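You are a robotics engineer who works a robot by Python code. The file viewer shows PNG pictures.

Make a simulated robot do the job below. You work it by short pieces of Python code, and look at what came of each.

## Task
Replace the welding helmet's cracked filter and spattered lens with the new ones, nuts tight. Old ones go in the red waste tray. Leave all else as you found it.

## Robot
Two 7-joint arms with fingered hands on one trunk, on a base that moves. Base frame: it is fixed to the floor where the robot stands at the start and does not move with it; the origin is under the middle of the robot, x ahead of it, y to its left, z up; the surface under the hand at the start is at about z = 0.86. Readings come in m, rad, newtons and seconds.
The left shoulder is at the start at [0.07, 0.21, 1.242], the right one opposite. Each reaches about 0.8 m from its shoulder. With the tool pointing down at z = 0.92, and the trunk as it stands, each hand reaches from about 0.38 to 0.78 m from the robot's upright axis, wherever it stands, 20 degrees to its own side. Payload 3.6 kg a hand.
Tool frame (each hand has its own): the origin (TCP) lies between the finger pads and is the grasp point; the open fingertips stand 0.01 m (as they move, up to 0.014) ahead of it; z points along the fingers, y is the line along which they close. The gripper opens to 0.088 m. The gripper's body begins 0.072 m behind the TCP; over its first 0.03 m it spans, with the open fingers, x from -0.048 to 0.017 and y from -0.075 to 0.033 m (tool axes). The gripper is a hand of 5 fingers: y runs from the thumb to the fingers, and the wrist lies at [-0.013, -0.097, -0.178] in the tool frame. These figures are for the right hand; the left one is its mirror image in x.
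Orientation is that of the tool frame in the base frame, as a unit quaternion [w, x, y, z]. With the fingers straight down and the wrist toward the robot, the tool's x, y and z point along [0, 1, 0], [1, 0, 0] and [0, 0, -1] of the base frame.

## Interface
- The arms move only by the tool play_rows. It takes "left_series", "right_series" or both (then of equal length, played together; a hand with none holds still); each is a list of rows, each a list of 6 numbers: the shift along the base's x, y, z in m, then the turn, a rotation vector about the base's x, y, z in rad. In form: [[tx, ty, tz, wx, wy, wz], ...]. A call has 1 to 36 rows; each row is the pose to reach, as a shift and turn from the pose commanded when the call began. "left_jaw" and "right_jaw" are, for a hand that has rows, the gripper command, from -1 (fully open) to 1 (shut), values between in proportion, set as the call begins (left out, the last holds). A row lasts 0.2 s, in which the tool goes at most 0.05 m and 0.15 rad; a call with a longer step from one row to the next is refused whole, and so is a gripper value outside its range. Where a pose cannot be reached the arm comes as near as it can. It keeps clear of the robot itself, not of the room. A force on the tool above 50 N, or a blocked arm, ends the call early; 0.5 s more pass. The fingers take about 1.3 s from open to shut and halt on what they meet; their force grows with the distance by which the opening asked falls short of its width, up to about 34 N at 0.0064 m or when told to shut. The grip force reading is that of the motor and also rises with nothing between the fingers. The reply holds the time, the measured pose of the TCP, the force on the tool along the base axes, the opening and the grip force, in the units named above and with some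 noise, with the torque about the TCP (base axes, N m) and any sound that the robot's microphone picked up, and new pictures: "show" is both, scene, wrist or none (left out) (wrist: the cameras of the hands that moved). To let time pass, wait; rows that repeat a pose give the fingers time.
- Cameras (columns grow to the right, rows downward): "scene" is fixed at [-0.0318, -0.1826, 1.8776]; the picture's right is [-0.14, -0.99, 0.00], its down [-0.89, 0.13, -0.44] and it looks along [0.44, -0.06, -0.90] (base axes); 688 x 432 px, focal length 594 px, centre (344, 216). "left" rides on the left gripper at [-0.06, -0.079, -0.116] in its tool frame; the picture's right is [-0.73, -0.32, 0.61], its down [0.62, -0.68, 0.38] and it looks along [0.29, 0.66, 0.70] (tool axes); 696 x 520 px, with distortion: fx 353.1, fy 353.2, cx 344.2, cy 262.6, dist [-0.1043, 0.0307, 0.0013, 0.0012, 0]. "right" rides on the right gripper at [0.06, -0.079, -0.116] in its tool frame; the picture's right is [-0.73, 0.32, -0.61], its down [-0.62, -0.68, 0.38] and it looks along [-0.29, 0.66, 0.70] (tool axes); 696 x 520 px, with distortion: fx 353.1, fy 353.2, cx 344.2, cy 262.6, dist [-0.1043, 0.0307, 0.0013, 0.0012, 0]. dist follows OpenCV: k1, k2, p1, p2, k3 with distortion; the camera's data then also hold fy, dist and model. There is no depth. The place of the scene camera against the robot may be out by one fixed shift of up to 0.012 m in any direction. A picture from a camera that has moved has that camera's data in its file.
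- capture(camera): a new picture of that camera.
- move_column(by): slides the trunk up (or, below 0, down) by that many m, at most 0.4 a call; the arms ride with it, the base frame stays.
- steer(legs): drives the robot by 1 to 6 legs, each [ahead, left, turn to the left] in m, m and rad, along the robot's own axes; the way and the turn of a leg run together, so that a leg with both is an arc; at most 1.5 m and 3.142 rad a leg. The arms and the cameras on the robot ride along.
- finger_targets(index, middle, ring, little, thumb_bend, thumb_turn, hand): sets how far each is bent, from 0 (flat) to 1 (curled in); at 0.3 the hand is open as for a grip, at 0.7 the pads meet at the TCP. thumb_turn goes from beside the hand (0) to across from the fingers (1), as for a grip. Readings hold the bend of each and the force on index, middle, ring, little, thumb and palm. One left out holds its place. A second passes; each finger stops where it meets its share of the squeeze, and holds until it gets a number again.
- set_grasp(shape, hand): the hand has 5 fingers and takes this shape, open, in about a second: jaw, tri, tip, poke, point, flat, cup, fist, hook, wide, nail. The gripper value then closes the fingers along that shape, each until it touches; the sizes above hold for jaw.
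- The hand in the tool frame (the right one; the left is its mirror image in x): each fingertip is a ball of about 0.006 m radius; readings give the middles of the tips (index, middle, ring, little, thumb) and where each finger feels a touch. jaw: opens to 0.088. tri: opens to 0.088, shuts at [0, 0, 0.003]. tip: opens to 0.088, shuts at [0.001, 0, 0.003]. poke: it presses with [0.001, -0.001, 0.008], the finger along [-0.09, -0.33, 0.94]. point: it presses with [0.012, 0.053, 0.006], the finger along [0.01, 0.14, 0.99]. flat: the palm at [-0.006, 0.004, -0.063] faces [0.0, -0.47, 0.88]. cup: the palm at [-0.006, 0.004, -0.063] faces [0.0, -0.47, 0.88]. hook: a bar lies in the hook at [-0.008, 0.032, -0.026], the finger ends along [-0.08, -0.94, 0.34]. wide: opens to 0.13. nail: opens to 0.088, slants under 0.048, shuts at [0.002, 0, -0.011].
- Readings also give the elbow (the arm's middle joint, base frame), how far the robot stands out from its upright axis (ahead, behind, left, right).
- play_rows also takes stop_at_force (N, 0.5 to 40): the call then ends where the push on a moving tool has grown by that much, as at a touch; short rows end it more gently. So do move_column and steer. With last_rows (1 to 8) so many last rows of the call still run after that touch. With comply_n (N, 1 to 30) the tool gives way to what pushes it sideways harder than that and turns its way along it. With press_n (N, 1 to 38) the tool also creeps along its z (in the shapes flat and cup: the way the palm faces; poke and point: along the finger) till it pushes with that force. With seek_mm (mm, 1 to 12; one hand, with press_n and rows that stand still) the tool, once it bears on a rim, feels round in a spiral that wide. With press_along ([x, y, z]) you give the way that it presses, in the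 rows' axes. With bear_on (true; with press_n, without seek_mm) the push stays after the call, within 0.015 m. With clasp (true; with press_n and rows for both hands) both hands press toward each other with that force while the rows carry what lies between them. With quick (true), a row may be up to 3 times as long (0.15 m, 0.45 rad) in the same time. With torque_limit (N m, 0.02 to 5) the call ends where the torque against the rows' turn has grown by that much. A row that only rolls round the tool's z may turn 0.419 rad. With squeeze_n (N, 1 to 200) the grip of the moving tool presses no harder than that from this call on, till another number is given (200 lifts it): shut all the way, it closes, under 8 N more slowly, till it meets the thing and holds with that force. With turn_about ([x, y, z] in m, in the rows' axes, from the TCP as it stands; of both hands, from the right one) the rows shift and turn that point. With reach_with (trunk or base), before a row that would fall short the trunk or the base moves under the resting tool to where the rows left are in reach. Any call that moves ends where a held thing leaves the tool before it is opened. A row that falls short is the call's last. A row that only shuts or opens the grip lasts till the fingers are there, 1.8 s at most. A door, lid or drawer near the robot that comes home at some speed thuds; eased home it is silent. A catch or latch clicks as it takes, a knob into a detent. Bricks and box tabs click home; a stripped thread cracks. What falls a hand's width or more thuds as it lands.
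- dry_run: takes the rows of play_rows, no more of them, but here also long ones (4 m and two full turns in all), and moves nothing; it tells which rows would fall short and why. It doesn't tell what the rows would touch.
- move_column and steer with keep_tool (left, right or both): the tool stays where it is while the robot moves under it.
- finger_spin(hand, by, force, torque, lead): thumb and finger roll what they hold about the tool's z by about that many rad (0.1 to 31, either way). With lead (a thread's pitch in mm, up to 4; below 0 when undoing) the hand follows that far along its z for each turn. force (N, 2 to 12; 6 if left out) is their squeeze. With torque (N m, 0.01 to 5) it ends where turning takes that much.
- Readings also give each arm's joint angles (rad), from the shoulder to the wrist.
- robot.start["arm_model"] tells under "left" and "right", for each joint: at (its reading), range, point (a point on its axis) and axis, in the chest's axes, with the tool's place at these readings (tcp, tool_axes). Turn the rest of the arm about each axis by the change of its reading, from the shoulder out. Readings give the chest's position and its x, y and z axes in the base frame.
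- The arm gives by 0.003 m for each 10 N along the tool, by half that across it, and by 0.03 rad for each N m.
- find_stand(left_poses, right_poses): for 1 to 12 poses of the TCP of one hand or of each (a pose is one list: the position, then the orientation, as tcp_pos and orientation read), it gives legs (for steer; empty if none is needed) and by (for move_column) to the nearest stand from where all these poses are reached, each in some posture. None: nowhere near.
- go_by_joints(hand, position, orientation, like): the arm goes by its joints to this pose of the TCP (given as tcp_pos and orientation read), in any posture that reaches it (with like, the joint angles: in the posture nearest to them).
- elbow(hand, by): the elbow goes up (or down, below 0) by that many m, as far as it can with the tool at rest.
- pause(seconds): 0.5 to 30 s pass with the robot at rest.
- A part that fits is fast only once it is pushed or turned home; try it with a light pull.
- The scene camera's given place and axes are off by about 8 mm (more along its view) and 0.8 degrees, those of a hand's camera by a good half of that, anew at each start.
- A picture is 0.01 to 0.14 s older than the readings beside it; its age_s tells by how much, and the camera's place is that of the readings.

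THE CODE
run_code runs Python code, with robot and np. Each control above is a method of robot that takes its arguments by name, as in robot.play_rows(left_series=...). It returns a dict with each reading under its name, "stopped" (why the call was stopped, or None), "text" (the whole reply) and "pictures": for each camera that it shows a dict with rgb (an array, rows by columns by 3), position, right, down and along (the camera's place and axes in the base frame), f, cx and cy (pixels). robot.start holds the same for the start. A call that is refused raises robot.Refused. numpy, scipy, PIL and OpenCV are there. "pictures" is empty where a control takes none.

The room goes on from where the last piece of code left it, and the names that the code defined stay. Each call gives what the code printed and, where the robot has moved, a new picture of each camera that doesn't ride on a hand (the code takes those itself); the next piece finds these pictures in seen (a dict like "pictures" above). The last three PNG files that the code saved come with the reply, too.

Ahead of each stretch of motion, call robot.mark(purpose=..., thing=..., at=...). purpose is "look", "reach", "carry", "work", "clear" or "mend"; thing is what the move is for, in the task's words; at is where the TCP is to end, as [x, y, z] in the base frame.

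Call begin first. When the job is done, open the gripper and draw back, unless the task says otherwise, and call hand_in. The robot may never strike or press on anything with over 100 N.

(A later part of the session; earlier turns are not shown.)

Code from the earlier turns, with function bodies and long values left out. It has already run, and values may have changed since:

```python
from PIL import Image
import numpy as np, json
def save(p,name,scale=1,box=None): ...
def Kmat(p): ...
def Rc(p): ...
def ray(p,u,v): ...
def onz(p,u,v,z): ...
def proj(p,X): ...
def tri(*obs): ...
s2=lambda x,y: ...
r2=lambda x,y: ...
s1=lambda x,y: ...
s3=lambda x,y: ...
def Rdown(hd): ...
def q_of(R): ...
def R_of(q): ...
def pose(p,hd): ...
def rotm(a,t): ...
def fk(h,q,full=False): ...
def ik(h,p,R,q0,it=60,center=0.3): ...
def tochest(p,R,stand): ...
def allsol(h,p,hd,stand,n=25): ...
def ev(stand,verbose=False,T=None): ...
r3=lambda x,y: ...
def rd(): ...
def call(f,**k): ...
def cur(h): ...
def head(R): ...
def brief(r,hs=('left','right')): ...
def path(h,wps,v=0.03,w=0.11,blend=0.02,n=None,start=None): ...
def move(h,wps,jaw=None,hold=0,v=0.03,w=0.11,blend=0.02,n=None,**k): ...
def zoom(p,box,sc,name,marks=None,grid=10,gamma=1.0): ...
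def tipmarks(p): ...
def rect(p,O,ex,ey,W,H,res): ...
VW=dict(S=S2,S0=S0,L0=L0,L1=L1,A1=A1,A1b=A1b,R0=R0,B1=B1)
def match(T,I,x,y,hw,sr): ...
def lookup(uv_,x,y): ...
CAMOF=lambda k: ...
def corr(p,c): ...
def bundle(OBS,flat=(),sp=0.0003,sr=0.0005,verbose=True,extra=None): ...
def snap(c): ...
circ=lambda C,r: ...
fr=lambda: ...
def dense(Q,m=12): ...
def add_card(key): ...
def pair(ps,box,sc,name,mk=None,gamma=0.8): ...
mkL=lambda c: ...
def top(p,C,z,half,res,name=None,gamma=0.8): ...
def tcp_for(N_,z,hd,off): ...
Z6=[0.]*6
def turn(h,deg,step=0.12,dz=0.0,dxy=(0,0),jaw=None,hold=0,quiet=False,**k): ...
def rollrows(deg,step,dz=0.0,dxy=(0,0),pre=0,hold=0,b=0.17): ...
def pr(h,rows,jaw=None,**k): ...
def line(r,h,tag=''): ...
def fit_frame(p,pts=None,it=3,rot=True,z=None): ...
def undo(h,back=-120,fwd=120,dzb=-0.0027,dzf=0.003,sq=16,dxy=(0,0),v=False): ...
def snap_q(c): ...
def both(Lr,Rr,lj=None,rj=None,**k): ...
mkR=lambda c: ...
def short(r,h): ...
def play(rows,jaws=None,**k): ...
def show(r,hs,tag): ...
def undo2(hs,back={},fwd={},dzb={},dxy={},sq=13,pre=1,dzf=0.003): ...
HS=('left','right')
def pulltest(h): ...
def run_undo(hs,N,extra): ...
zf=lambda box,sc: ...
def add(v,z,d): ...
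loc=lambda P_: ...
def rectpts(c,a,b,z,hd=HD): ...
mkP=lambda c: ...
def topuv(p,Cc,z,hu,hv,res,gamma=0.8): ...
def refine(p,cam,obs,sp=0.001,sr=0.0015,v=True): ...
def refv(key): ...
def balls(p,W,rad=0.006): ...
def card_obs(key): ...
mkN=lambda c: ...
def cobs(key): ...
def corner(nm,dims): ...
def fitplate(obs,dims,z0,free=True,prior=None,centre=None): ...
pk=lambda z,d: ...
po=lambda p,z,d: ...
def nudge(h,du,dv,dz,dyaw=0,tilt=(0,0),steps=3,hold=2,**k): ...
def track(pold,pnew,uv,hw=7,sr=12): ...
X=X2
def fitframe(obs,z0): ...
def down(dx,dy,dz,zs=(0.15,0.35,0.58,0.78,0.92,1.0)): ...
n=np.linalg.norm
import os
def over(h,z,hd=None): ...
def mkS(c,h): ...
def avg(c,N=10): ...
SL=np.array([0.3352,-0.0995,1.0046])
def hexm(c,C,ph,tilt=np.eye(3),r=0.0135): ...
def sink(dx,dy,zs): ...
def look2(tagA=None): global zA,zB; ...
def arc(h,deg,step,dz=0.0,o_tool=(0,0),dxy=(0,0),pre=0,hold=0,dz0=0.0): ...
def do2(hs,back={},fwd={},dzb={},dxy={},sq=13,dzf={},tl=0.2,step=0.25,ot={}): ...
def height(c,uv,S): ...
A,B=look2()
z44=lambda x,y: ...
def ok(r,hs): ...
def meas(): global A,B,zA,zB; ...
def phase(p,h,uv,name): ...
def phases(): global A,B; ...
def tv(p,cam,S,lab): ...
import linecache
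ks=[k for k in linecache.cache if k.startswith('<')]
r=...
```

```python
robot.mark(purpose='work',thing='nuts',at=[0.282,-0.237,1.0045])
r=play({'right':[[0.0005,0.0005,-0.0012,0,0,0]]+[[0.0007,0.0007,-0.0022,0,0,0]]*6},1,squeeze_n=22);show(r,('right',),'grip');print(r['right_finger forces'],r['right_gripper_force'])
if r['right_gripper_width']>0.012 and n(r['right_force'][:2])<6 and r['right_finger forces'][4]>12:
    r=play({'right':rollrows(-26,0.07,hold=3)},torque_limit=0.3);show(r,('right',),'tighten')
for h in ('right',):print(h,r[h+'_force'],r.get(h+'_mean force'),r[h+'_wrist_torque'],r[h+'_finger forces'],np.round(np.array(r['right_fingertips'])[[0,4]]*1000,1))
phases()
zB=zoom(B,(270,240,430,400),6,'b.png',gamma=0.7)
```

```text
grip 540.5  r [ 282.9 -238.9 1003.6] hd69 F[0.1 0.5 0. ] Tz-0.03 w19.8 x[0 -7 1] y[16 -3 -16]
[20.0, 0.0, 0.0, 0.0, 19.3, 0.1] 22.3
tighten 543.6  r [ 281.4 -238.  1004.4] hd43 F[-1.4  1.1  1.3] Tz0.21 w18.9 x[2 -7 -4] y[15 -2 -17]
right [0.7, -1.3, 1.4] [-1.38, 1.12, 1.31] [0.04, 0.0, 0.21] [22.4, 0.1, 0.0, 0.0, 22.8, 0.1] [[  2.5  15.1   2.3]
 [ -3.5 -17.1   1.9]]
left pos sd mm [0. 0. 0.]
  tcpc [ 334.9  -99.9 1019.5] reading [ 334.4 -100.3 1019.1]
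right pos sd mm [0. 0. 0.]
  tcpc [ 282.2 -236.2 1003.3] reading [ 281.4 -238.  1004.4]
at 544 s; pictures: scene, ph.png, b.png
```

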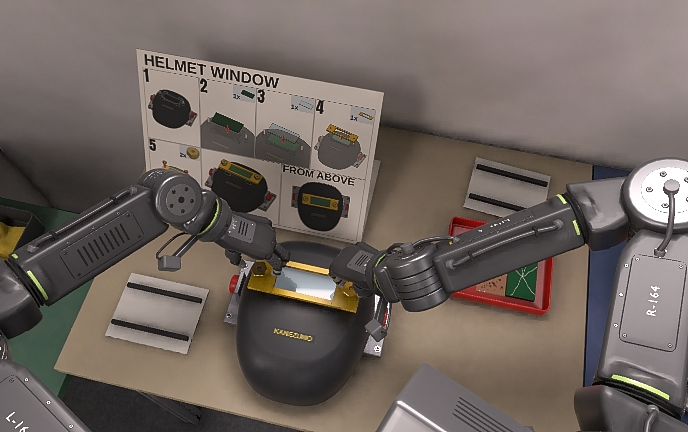

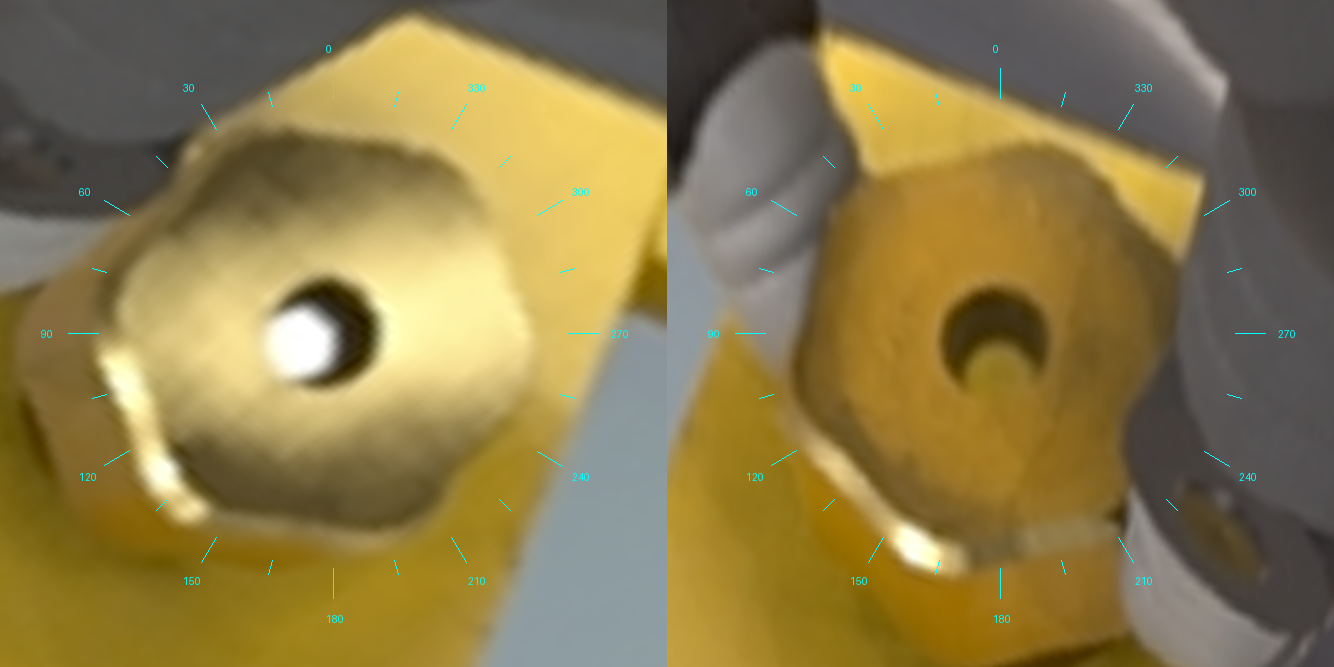

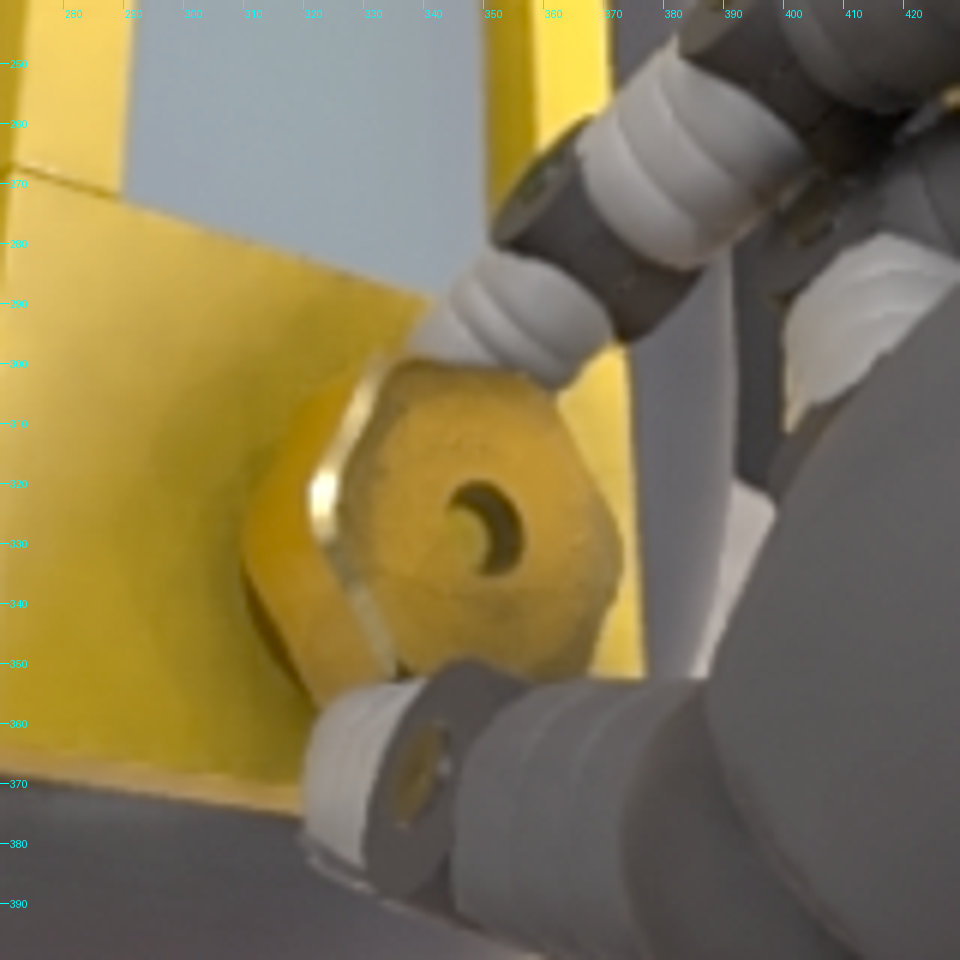

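```python
r=play({'right':[Z6]*2+rollrows(-9,0.04,hold=4)},1,squeeze_n=27,torque_limit=0.14);show(r,('right',),'tighten')
for h in ('right',):print(h,r[h+'_force'],r.get(h+'_mean force'),r[h+'_wrist_torque'],r[h+'_finger forces'],np.round(np.array(r['right_fingertips'])[[0,4]]*1000,1))
phases()
zB=zoom(B,(270,240,430,400),6,'b.png',gamma=0.7)
```

```text
tighten 547.1  r [ 281.5 -238.2 1002.4] hd35 F[-0.6 -1.5  1. ] Tz0.27 w18.0 x[-1 -7 2] y[15 -2 -16]
right [-0.7, -1.7, -0.3] [-0.61, -1.48, 0.99] [-0.03, 0.0, 0.27] [26.5, 0.0, 0.0, 0.0, 28.2, 0.0] [[ -0.6  15.2   3.1]
 [  1.7 -16.    2.2]]
left pos sd mm [0. 0. 0.]
  tcpc [ 335.1  -99.9 1019. ] reading [ 334.6 -100.2 1018.7]
right pos sd mm [0. 0. 0.]
  tcpc [ 282.9 -237.6 1002.3] reading [ 281.5 -238.2 1002.4]
at 547 s; pictures: scene, ph.png, b.png
```

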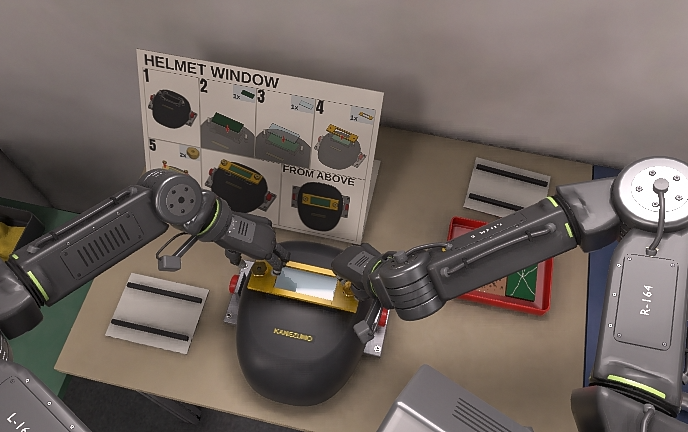

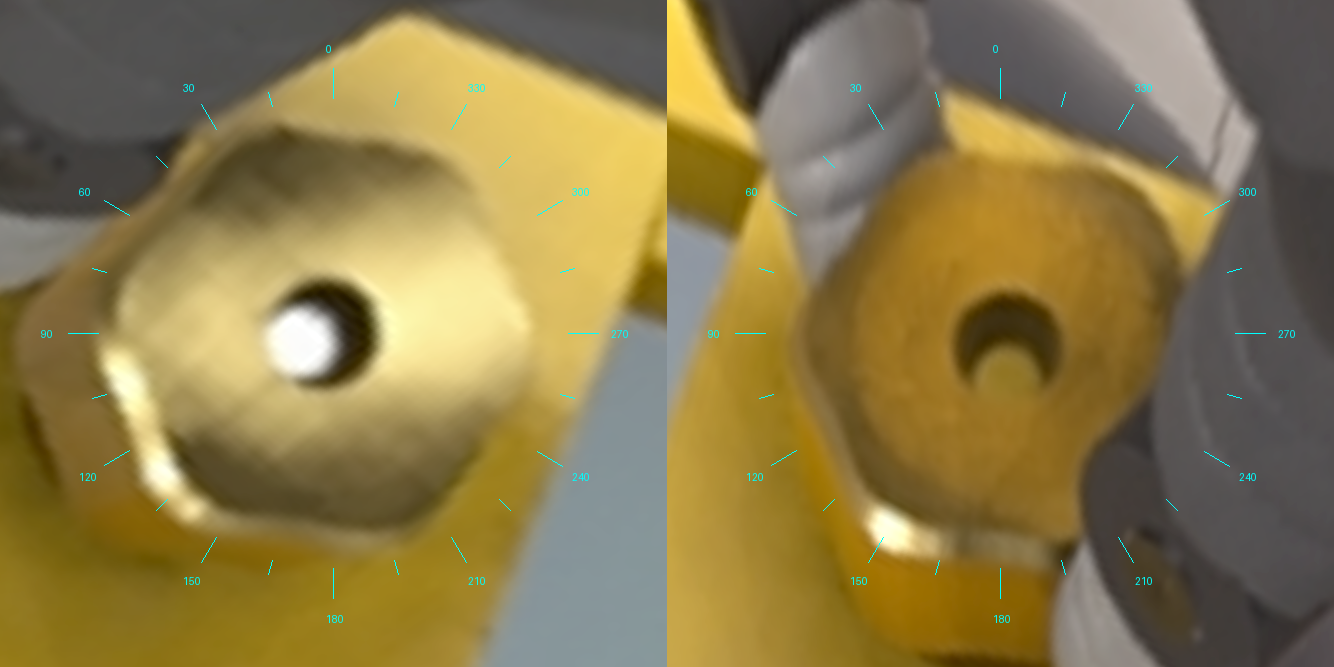

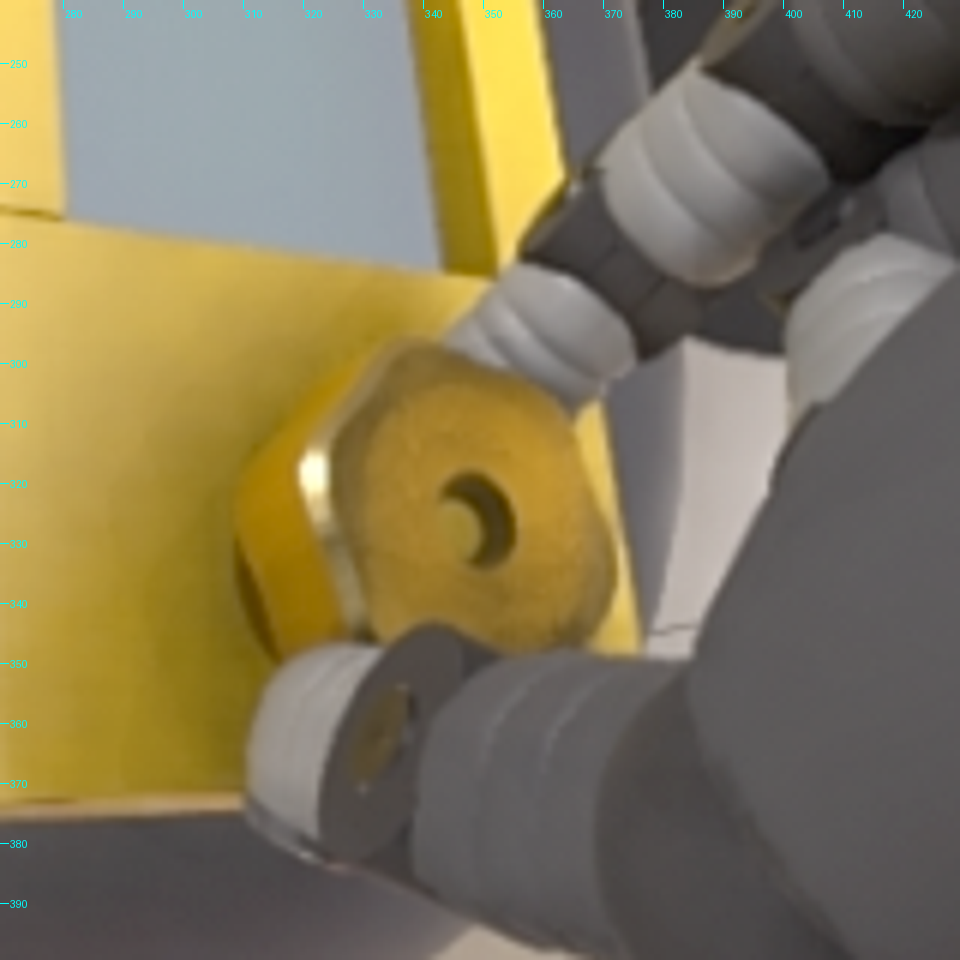

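```python
rr=rollrows(-20,0.05,hold=3);rl=rollrows(83,0.2,dz=-0.004,dxy=(0.0005,0.0008))
r=play({'right':rr,'left':rl},torque_limit=0.14);show(r,HS,'tighten')
for h in ('right',):print(h,r[h+'_force'],r.get(h+'_mean force'),r[h+'_wrist_torque'],r[h+'_finger forces'],np.round(np.array(r['right_fingertips'])[[0,4]]*1000,1))
phases()
```

```text
tighten 550.8  l [ 334.   -97.5 1013.8] hd-22 F[ 0.1 -0.1  0.1] Tz-0.01 w39.5 x[-7 7 -0] y[25 25 -26] | r [ 282.5 -242.4 1002.9] hd14 F[-0.2 -9.9  0.6] Tz0.15 w17.3 x[0 -7 -0] y[14 -2 -16]
right [-1.2, -9.2, 0.9] [-0.2, -9.94, 0.58] [-0.01, 0.0, 0.15] [21.4, 0.1, 0.1, 0.1, 27.1, 0.1] [[  0.1  14.4   2.7]
 [ -0.2 -15.6   1.9]]
left pos sd mm [0. 0. 0.]
  tcpc [ 336.   -97.9 1015. ] reading [ 334.   -97.5 1013.8]
right pos sd mm [0. 0. 0.]
  tcpc [ 283.7 -240.2 1002.3] reading [ 282.5 -242.4 1002.9]
at 551 s; pictures: scene, ph.png
```

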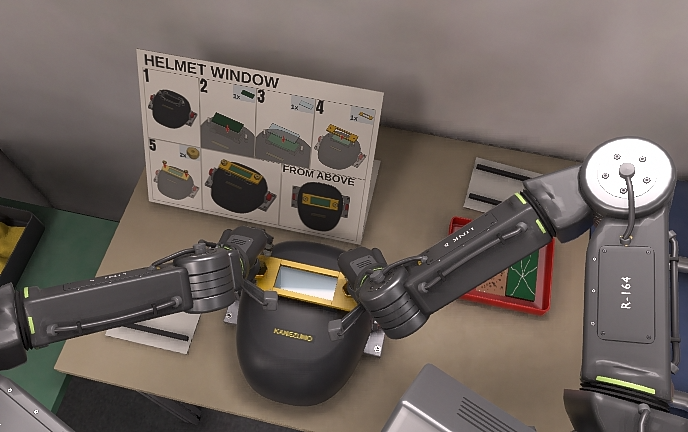

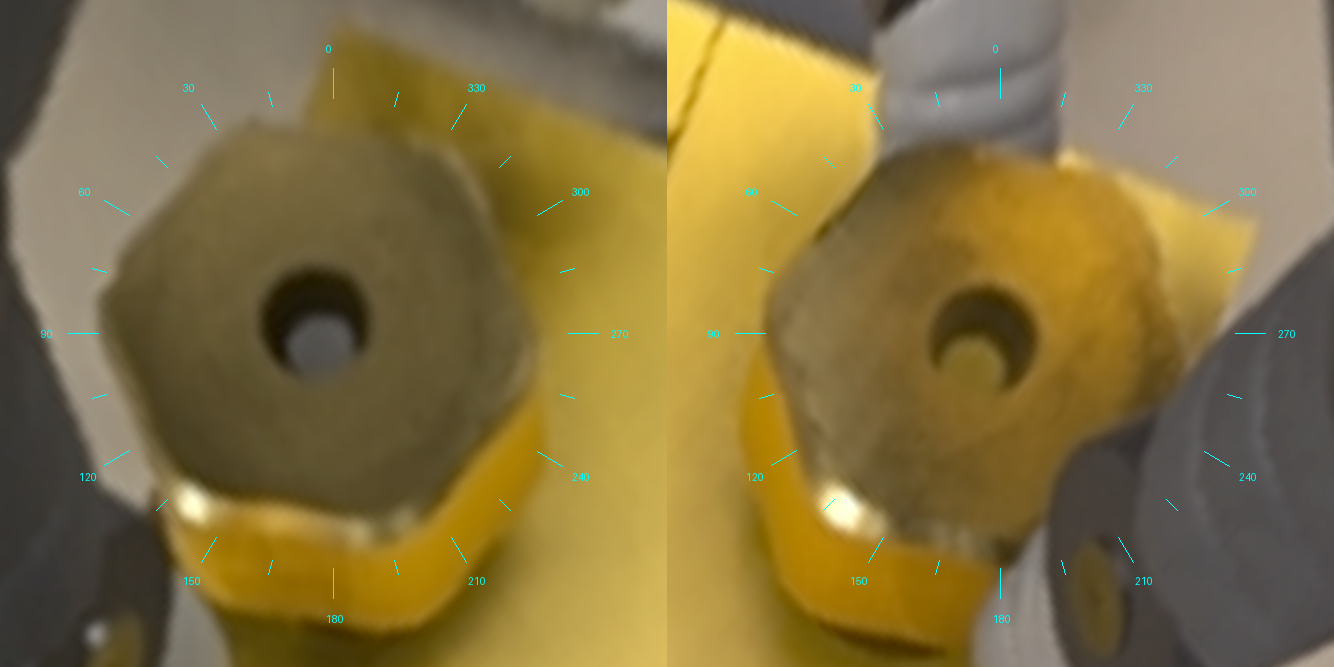

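```python
r=play({'right':[Z6,Z6,[0,0,0.004,0,0,0],[0,0,0.012,0,0,0],[0,0,0.02,0,0,0],[0,0,0.024,0,0,0]]},0.0);show(r,('right',),'open')
robot.mark(purpose='work',thing='nuts',at=[0.335,-0.0995,1.0035])
r=call(robot.set_grasp,shape='tip',hand='left');show(r,('left',),'shape')
Cn=np.array([SL[0],SL[1],1.0077])+np.array([-(321-333.5),-(315-333.5),0])*0.00006
d=Cn-A['tcpc'];print('nut - tcp',(d*1000).round(1))
zs=[0,0,-0.002,-0.005,-0.008,-0.0102,-0.011,-0.011,-0.011]
r=play({'left':[[d[0]*min(1,(i+1)/4),d[1]*min(1,(i+1)/4),z,0,0,0] for i,z in enumerate(zs)]},0.15);show(r,('left',),'down')
phases()
zA=zoom(A,(270,240,430,400),6,'a.png',gamma=0.7)
```

```text
open 554.3  r [ 281.9 -236.2 1027.6] hd14 F[-0.4 -0.1  0.2] Tz0.00 w43.9 x[0 -7 1] y[28 -4 -29]
shape 555.2  l [ 333.8  -97.2 1014. ] hd-22 F[-0.5 -0.1 -0.2] Tz-0.01 w85.4 x[0 7 0] y[48 -3 -50]
nut - tcp [-0.  -0.5 -7.3]
down 559.2  l [ 333.2  -98.9 1004. ] hd-22 F[ 0.   0.2 -0. ] Tz0.03 w35.4 x[0 7 -0] y[25 -3 -25]
left pos sd mm [0. 0. 0.]
  tcpc [ 335.5  -99.1 1001.4] reading [ 333.2  -98.9 1004. ]
right pos sd mm [0. 0. 0.]
  tcpc [ 283.5 -235.8 1027.4] reading [ 282.1 -236.4 1027.6]
at 559 s; pictures: scene, ph.png, a.png
```

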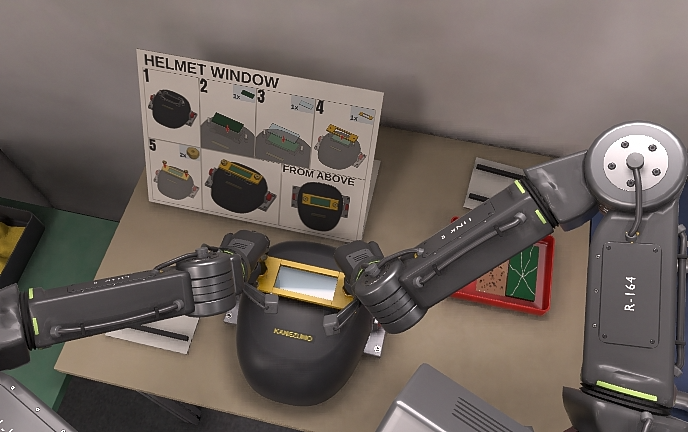

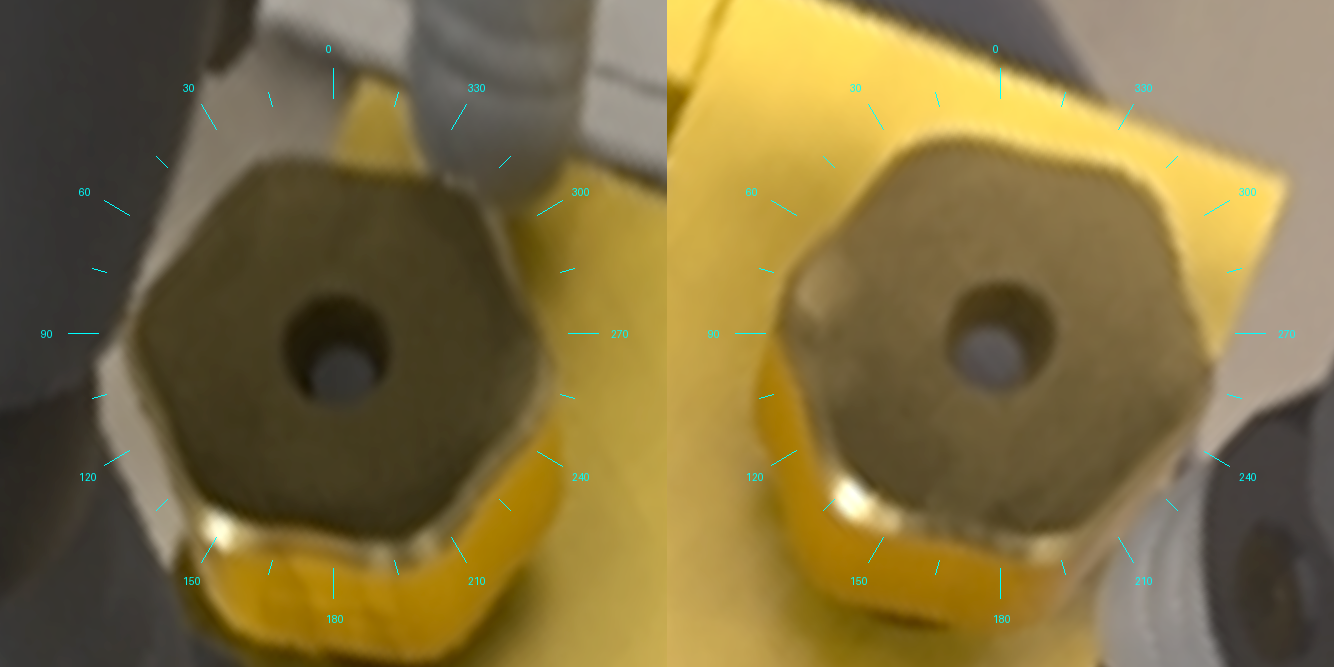

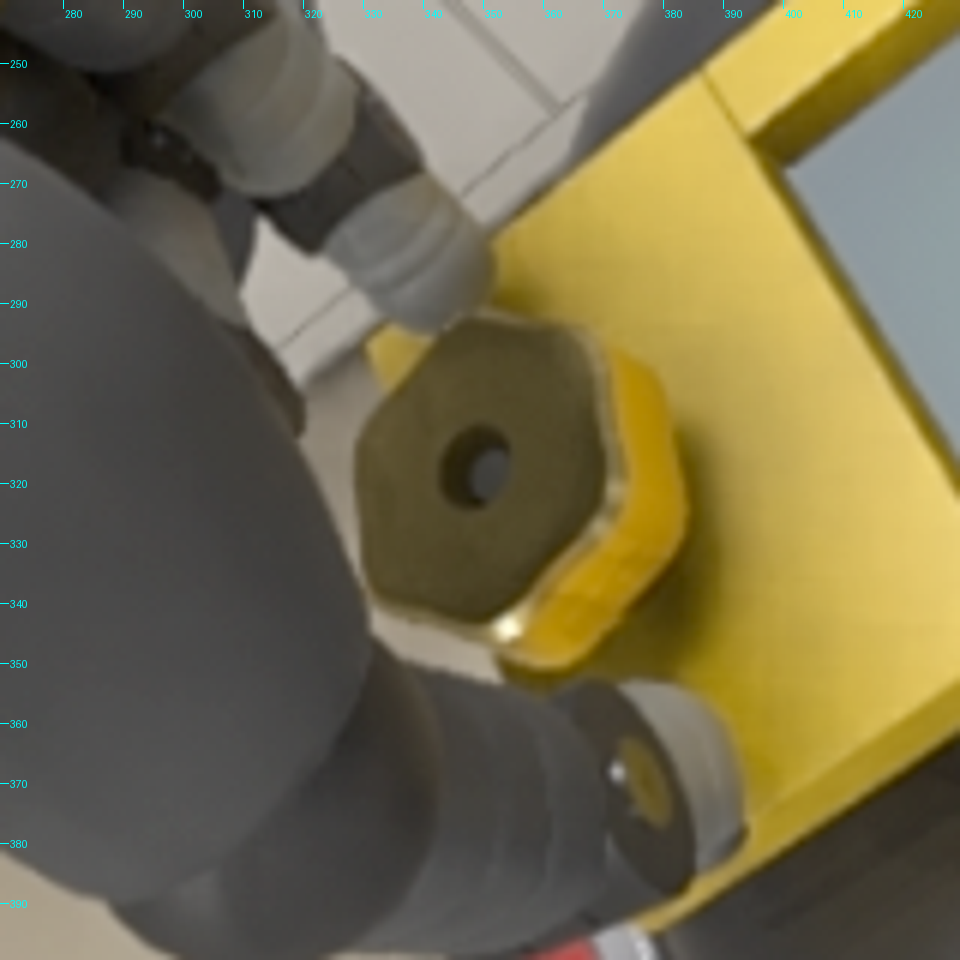

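```python
r=play({'left':[Z6]*7},1,squeeze_n=28);show(r,('left',),'grip');print(r['left_finger forces'],r['left_gripper_force'])
if r['left_gripper_width']>0.012 and n(r['left_force'][:2])<7 and r['left_finger forces'][4]>12:
    lim=float(np.clip(0.34-r['left_wrist_torque'][2],0.08,0.34))
    r=play({'left':rollrows(-15,0.045,hold=4)},torque_limit=lim);show(r,('left',),'tighten')
for h in ('left',):print(h,r[h+'_force'],r.get(h+'_mean force'),r[h+'_wrist_torque'],r[h+'_finger forces'],np.round(np.array(r[h+'_fingertips'])[[0,4]]*1000,1))
phases()
zA=zoom(A,(270,240,430,400),6,'a.png',gamma=0.7)
```

```text
grip 561.5  l [ 334.5  -98.8 1002.4] hd-22 F[ 1.  -0.3  0.2] Tz0.02 w16.7 x[0 7 -1] y[16 -3 -16]
[26.6, 0.1, 0.1, 0.0, 25.4, 0.1] 28.2
tighten 565.2  l [ 335.2  -98.8 1003.8] hd-37 F[ 2.   2.1 -0. ] Tz0.23 w16.9 x[0 7 -4] y[16 -2 -15]
left [1.7, 2.1, -0.9] [1.96, 2.14, -0.04] [0.0, -0.03, 0.23] [28.0, 0.1, 0.1, 0.0, 27.2, 0.0] [[  0.   15.9   3.3]
 [ -4.5 -15.    2. ]]
left pos sd mm [0. 0. 0.]
  tcpc [ 336.7  -98.1 1003.1] reading [ 335.2  -98.8 1003.8]
right pos sd mm [0. 0. 0.]
  tcpc [ 282.6 -233.6 1027.6] reading [ 282.2 -235.8 1027.6]
at 565 s; pictures: scene, ph.png, a.png
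```

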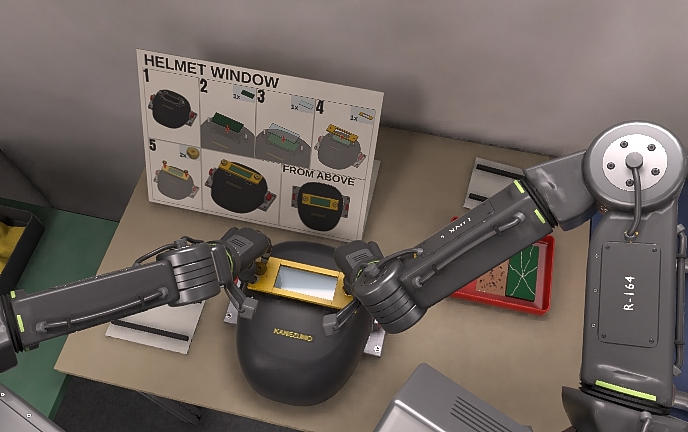

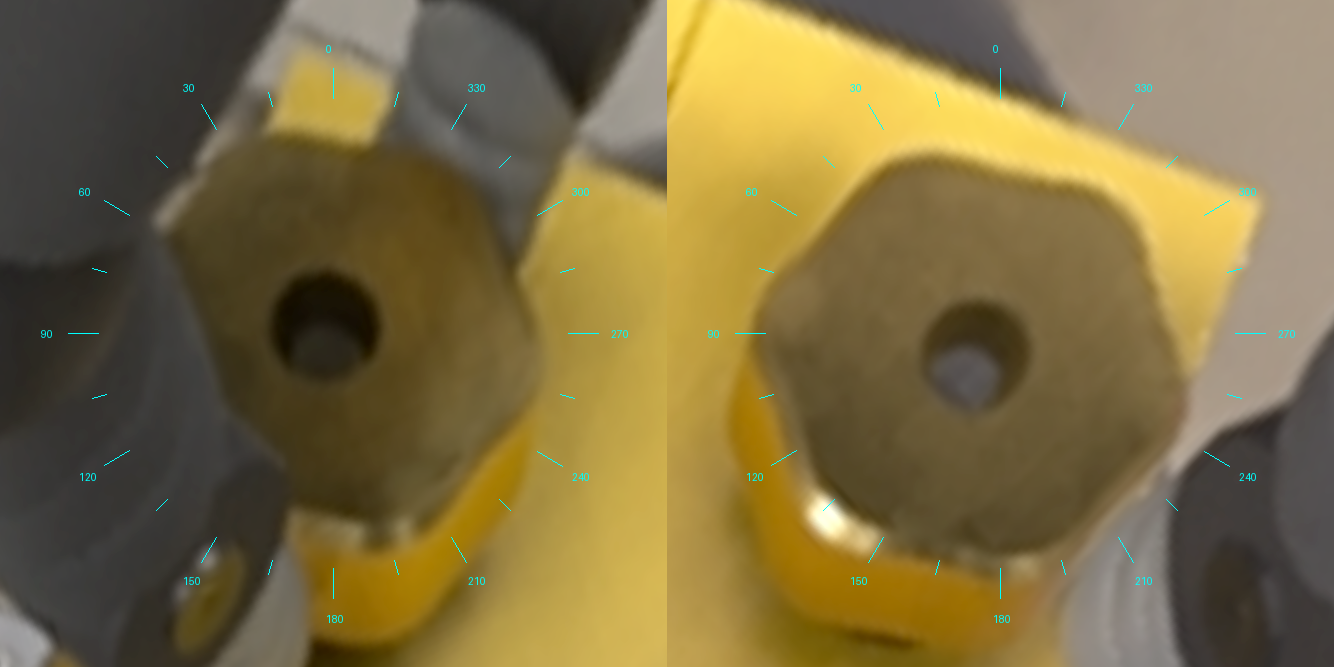

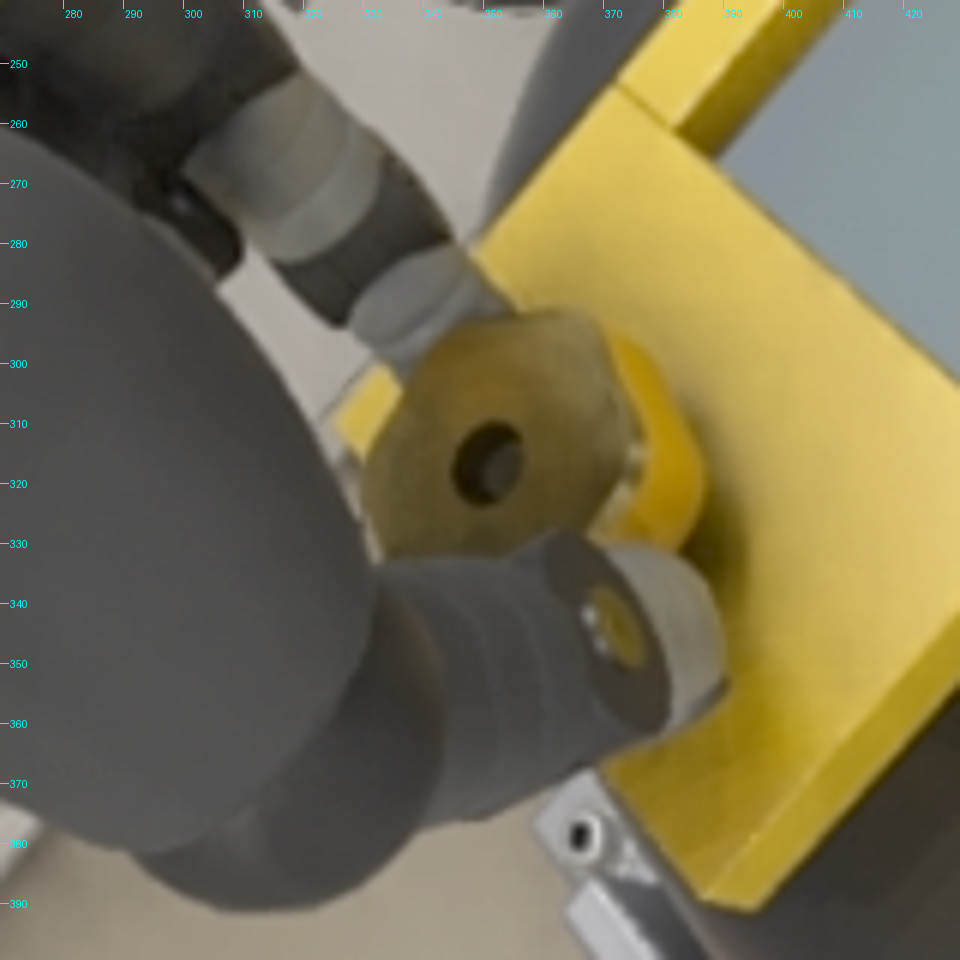

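```python
r=play({'left':rollrows(-8,0.035,hold=4)},torque_limit=0.13);show(r,('left',),'tighten')
for h in ('left',):print(h,r[h+'_force'],r.get(h+'_mean force'),r[h+'_wrist_torque'],r[h+'_finger forces'],np.round(np.array(r[h+'_fingertips'])[[0,4]]*1000,1))
phases()
zA=zoom(A,(270,240,430,400),6,'a.png',gamma=0.7)
```

```text
tighten 568.9  l [ 331.5 -101.9 1003.1] hd-45 F[-8.9 -5.2  0.1] Tz0.15 w18.1 x[-2 7 2] y[15 -2 -14]
left [-8.9, -6.1, 0.0] [-8.91, -5.23, 0.13] [-0.08, 0.0, 0.15] [22.9, 0.1, 0.1, 0.1, 26.4, 0.1] [[ -2.2  15.3   4.5]
 [  2.2 -14.    0.7]]
left pos sd mm [0. 0. 0.]
  tcpc [ 330.9 -103.  1003.6] reading [ 331.5 -101.9 1003.1]
right pos sd mm [0. 0. 0.]
  tcpc [ 282.6 -236.4 1028.9] reading [ 280.9 -237.4 1028.9]
at 569 s; pictures: scene, ph.png, a.png
```

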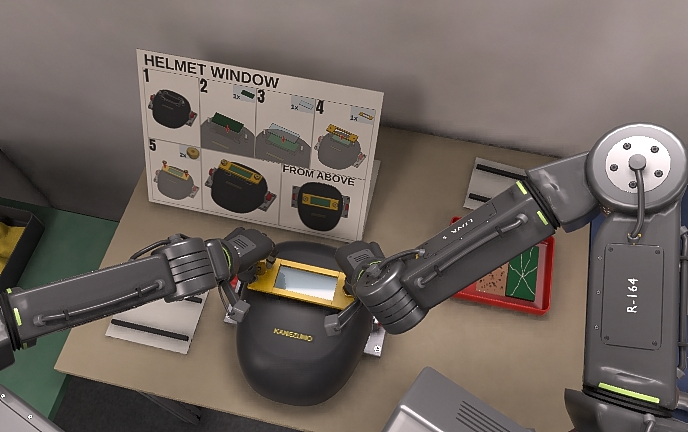

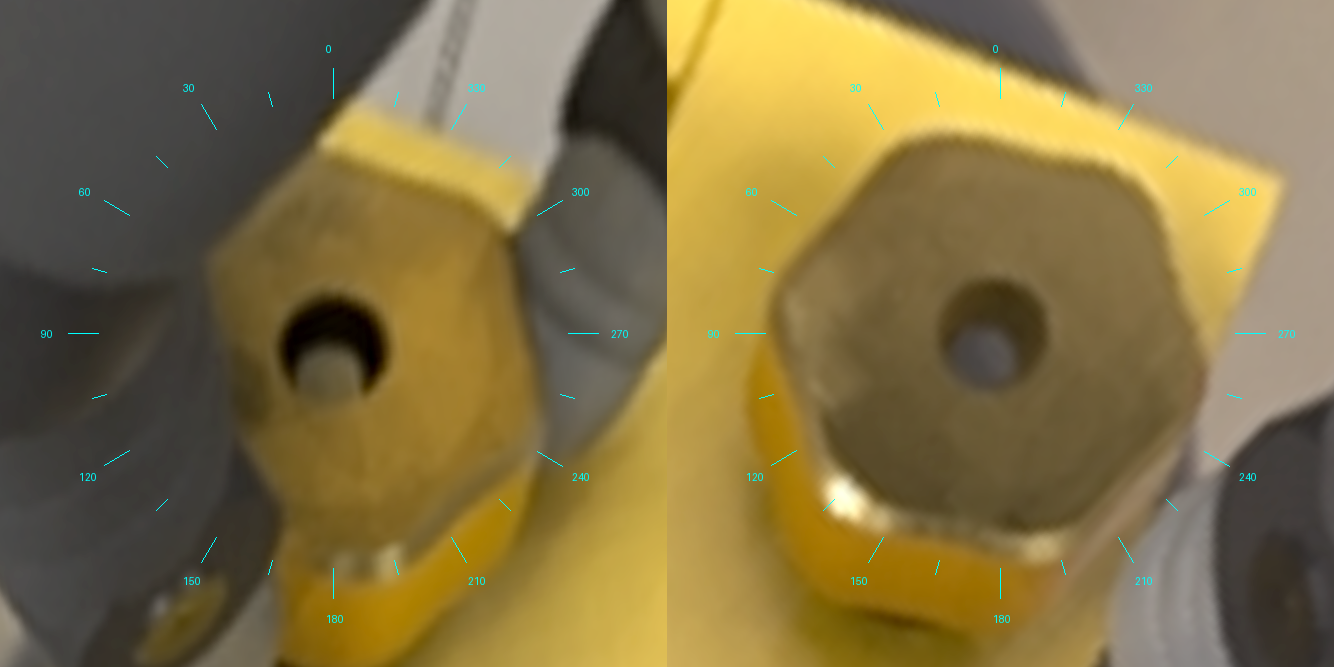

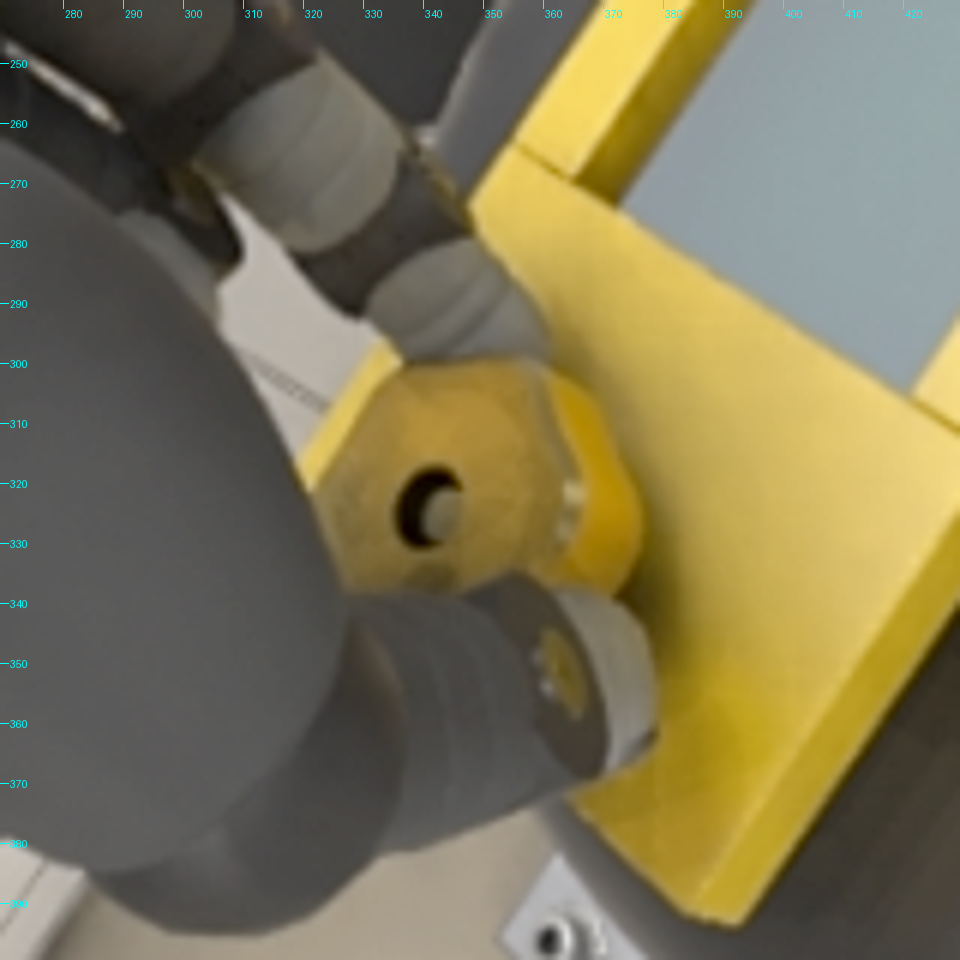

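```python
PL=np.array([0.29,0.06,1.12]);PR=np.array([0.24,-0.39,1.12])
robot.mark(purpose='clear',thing='nuts',at=[float(x) for x in PL])
r=play({'left':[Z6,Z6,[0,0,0.004,0,0,0],[0,0,0.012,0,0,0],[0,0,0.022,0,0,0],[0,0,0.032,0,0,0]]},0.0);show(r,('left',),'open')
pl=cur('left')[0];pr=cur('right')[0]
rl=path('left',[(pl+[-0.003,0.012,0.045],-48),(PL,-62)],n=11,blend=0.025);rr=path('right',[(pr+[-0.003,-0.012,0.05],22),(PR,60)],n=11,blend=0.025)
t=robot.dry_run(left_series=rl,right_series=rr)['text'];print(t)
if r['left_gripper_width']>0.035 and n(r['left_force'])<3 and 'every row is in reach' in t:
    r=play({'left':rl+[rl[-1]],'right':rr+[rr[-1]]},-1);show(r,HS,'clear')
A=avg('left',6);B=avg('right',6);S=snap('scene')
Image.fromarray(np.hstack([np.asarray(A['rgb']),np.asarray(B['rgb'])])).save('full.png')
Image.fromarray(np.asarray(S['rgb'])).resize((1376,864),Image.BICUBIC).save('s.png')
```

```text
open 573.1  l [ 333.3  -99.9 1034.9] hd-45 F[-0.4 -0.4  0. ] Tz0.02 w43.7 x[0 7 0] y[28 -3 -28]
every row is in reach
left fingertips at the last pose, as now bent (base frame): [[0.304, 0.036, 1.116], [0.296, 0.066, 1.159], [0.307, 0.076, 1.166], [0.314, 0.081, 1.172], [0.278, 0.086, 1.117]]
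right fingertips at the last pose, as now bent (base frame): [[0.254, -0.368, 1.117], [0.244, -0.399, 1.16], [0.255, -0.408, 1.167], [0.262, -0.413, 1.172], [0.225, -0.417, 1.118]]
clear 575.8  l [ 293.3   60.  1120. ] hd-62 F[ 0.2  0.5 -1.5] Tz-0.02 w77.1 x[-0 7 -0] y[49 -3 -50] | r [ 240.7 -393.  1121.1] hd60 F[ 1.  -1.4 -0.4] Tz-0.01 w79.2 x[-1 -7 -0] y[46 -4 -50]
left pos sd mm [0.   0.08 0.  ]
  tcpc [ 292.1   60.  1120.8] reading [ 293.3   60.  1120. ]
right pos sd mm [0. 0. 0.]
  tcpc [ 240.8 -390.6 1121.1] reading [ 240.7 -393.  1121.1]
at 579 s; pictures: scene, full.png, s.png
```

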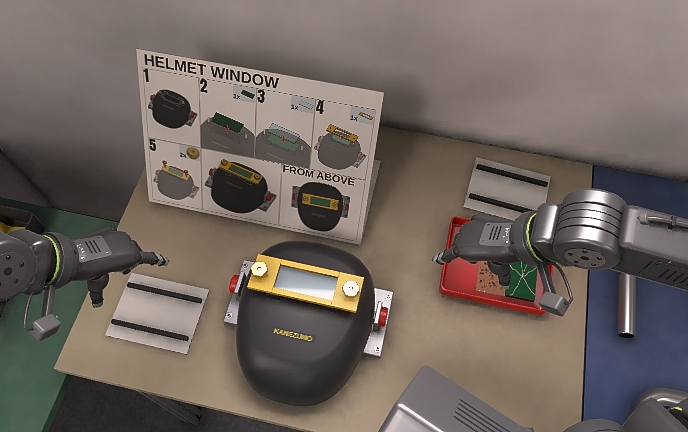

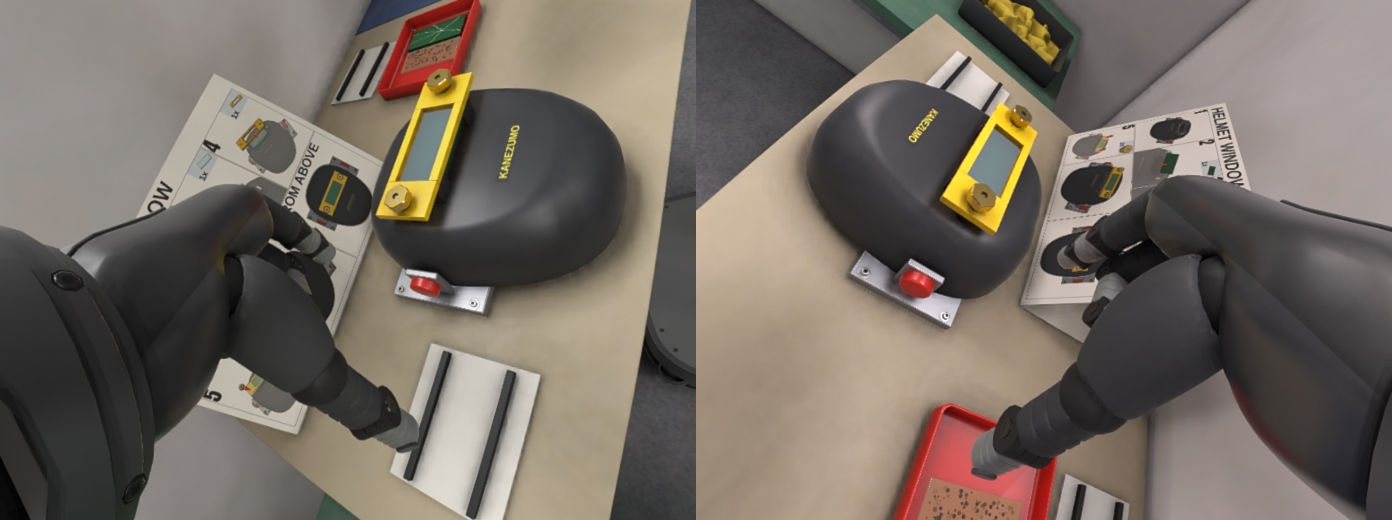

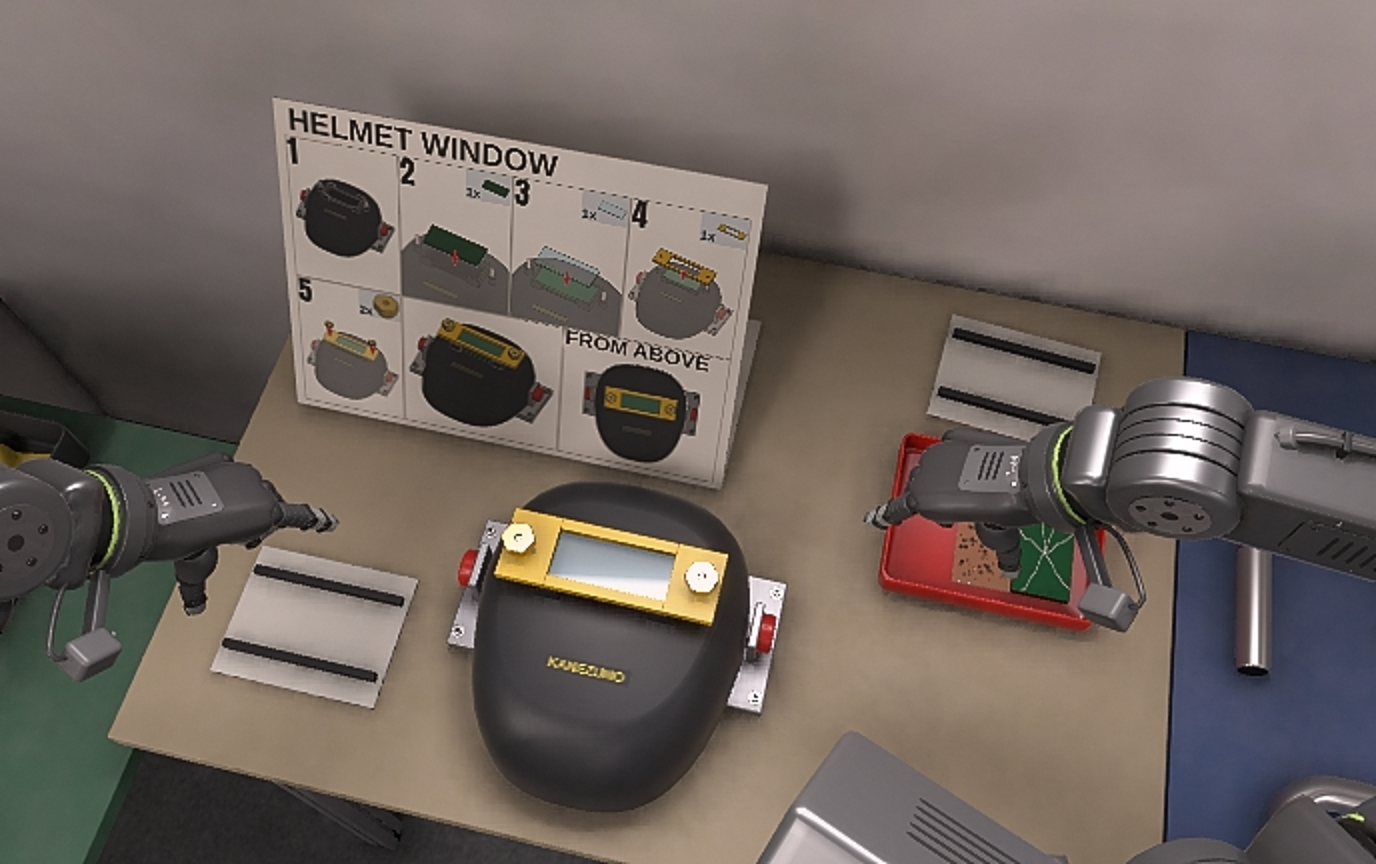

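```python
cA=corr(A,'left');cB=corr(B,'right')
mk=lambda c:[proj(c,X['nL']),proj(c,X['nR']),proj(c,dense(fr()))]
zoom(A,(360,55,500,235),5,'a.png',mk(cA),gamma=0.8,grid=20);zoom(B,(225,80,365,260),5,'b.png',mk(cB),gamma=0.8,grid=20)
Image.fromarray(np.hstack([np.array(Image.open('a.png')),np.array(Image.open('b.png'))])).save('ab.png');os.remove('a.png');os.remove('b.png')
for k in ('S','S0'):print(k,np.round(VW[k]['position'],3),np.round(S['position'],3))
k=min(('S','S0'),key=lambda k:n(np.array(VW[k]['position'])-S['position']))
Image.fromarray(np.vstack([np.asarray(VW[k]['rgb']),np.asarray(S['rgb'])])).resize((1032,1296),Image.BICUBIC).save('cmp.png')
```

```text
S [-0.032 -0.183  1.878] [-0.032 -0.183  1.878]
S0 [-0.032 -0.183  1.878] [-0.032 -0.183  1.878]
at 579 s; pictures: ab.png, cmp.png
```

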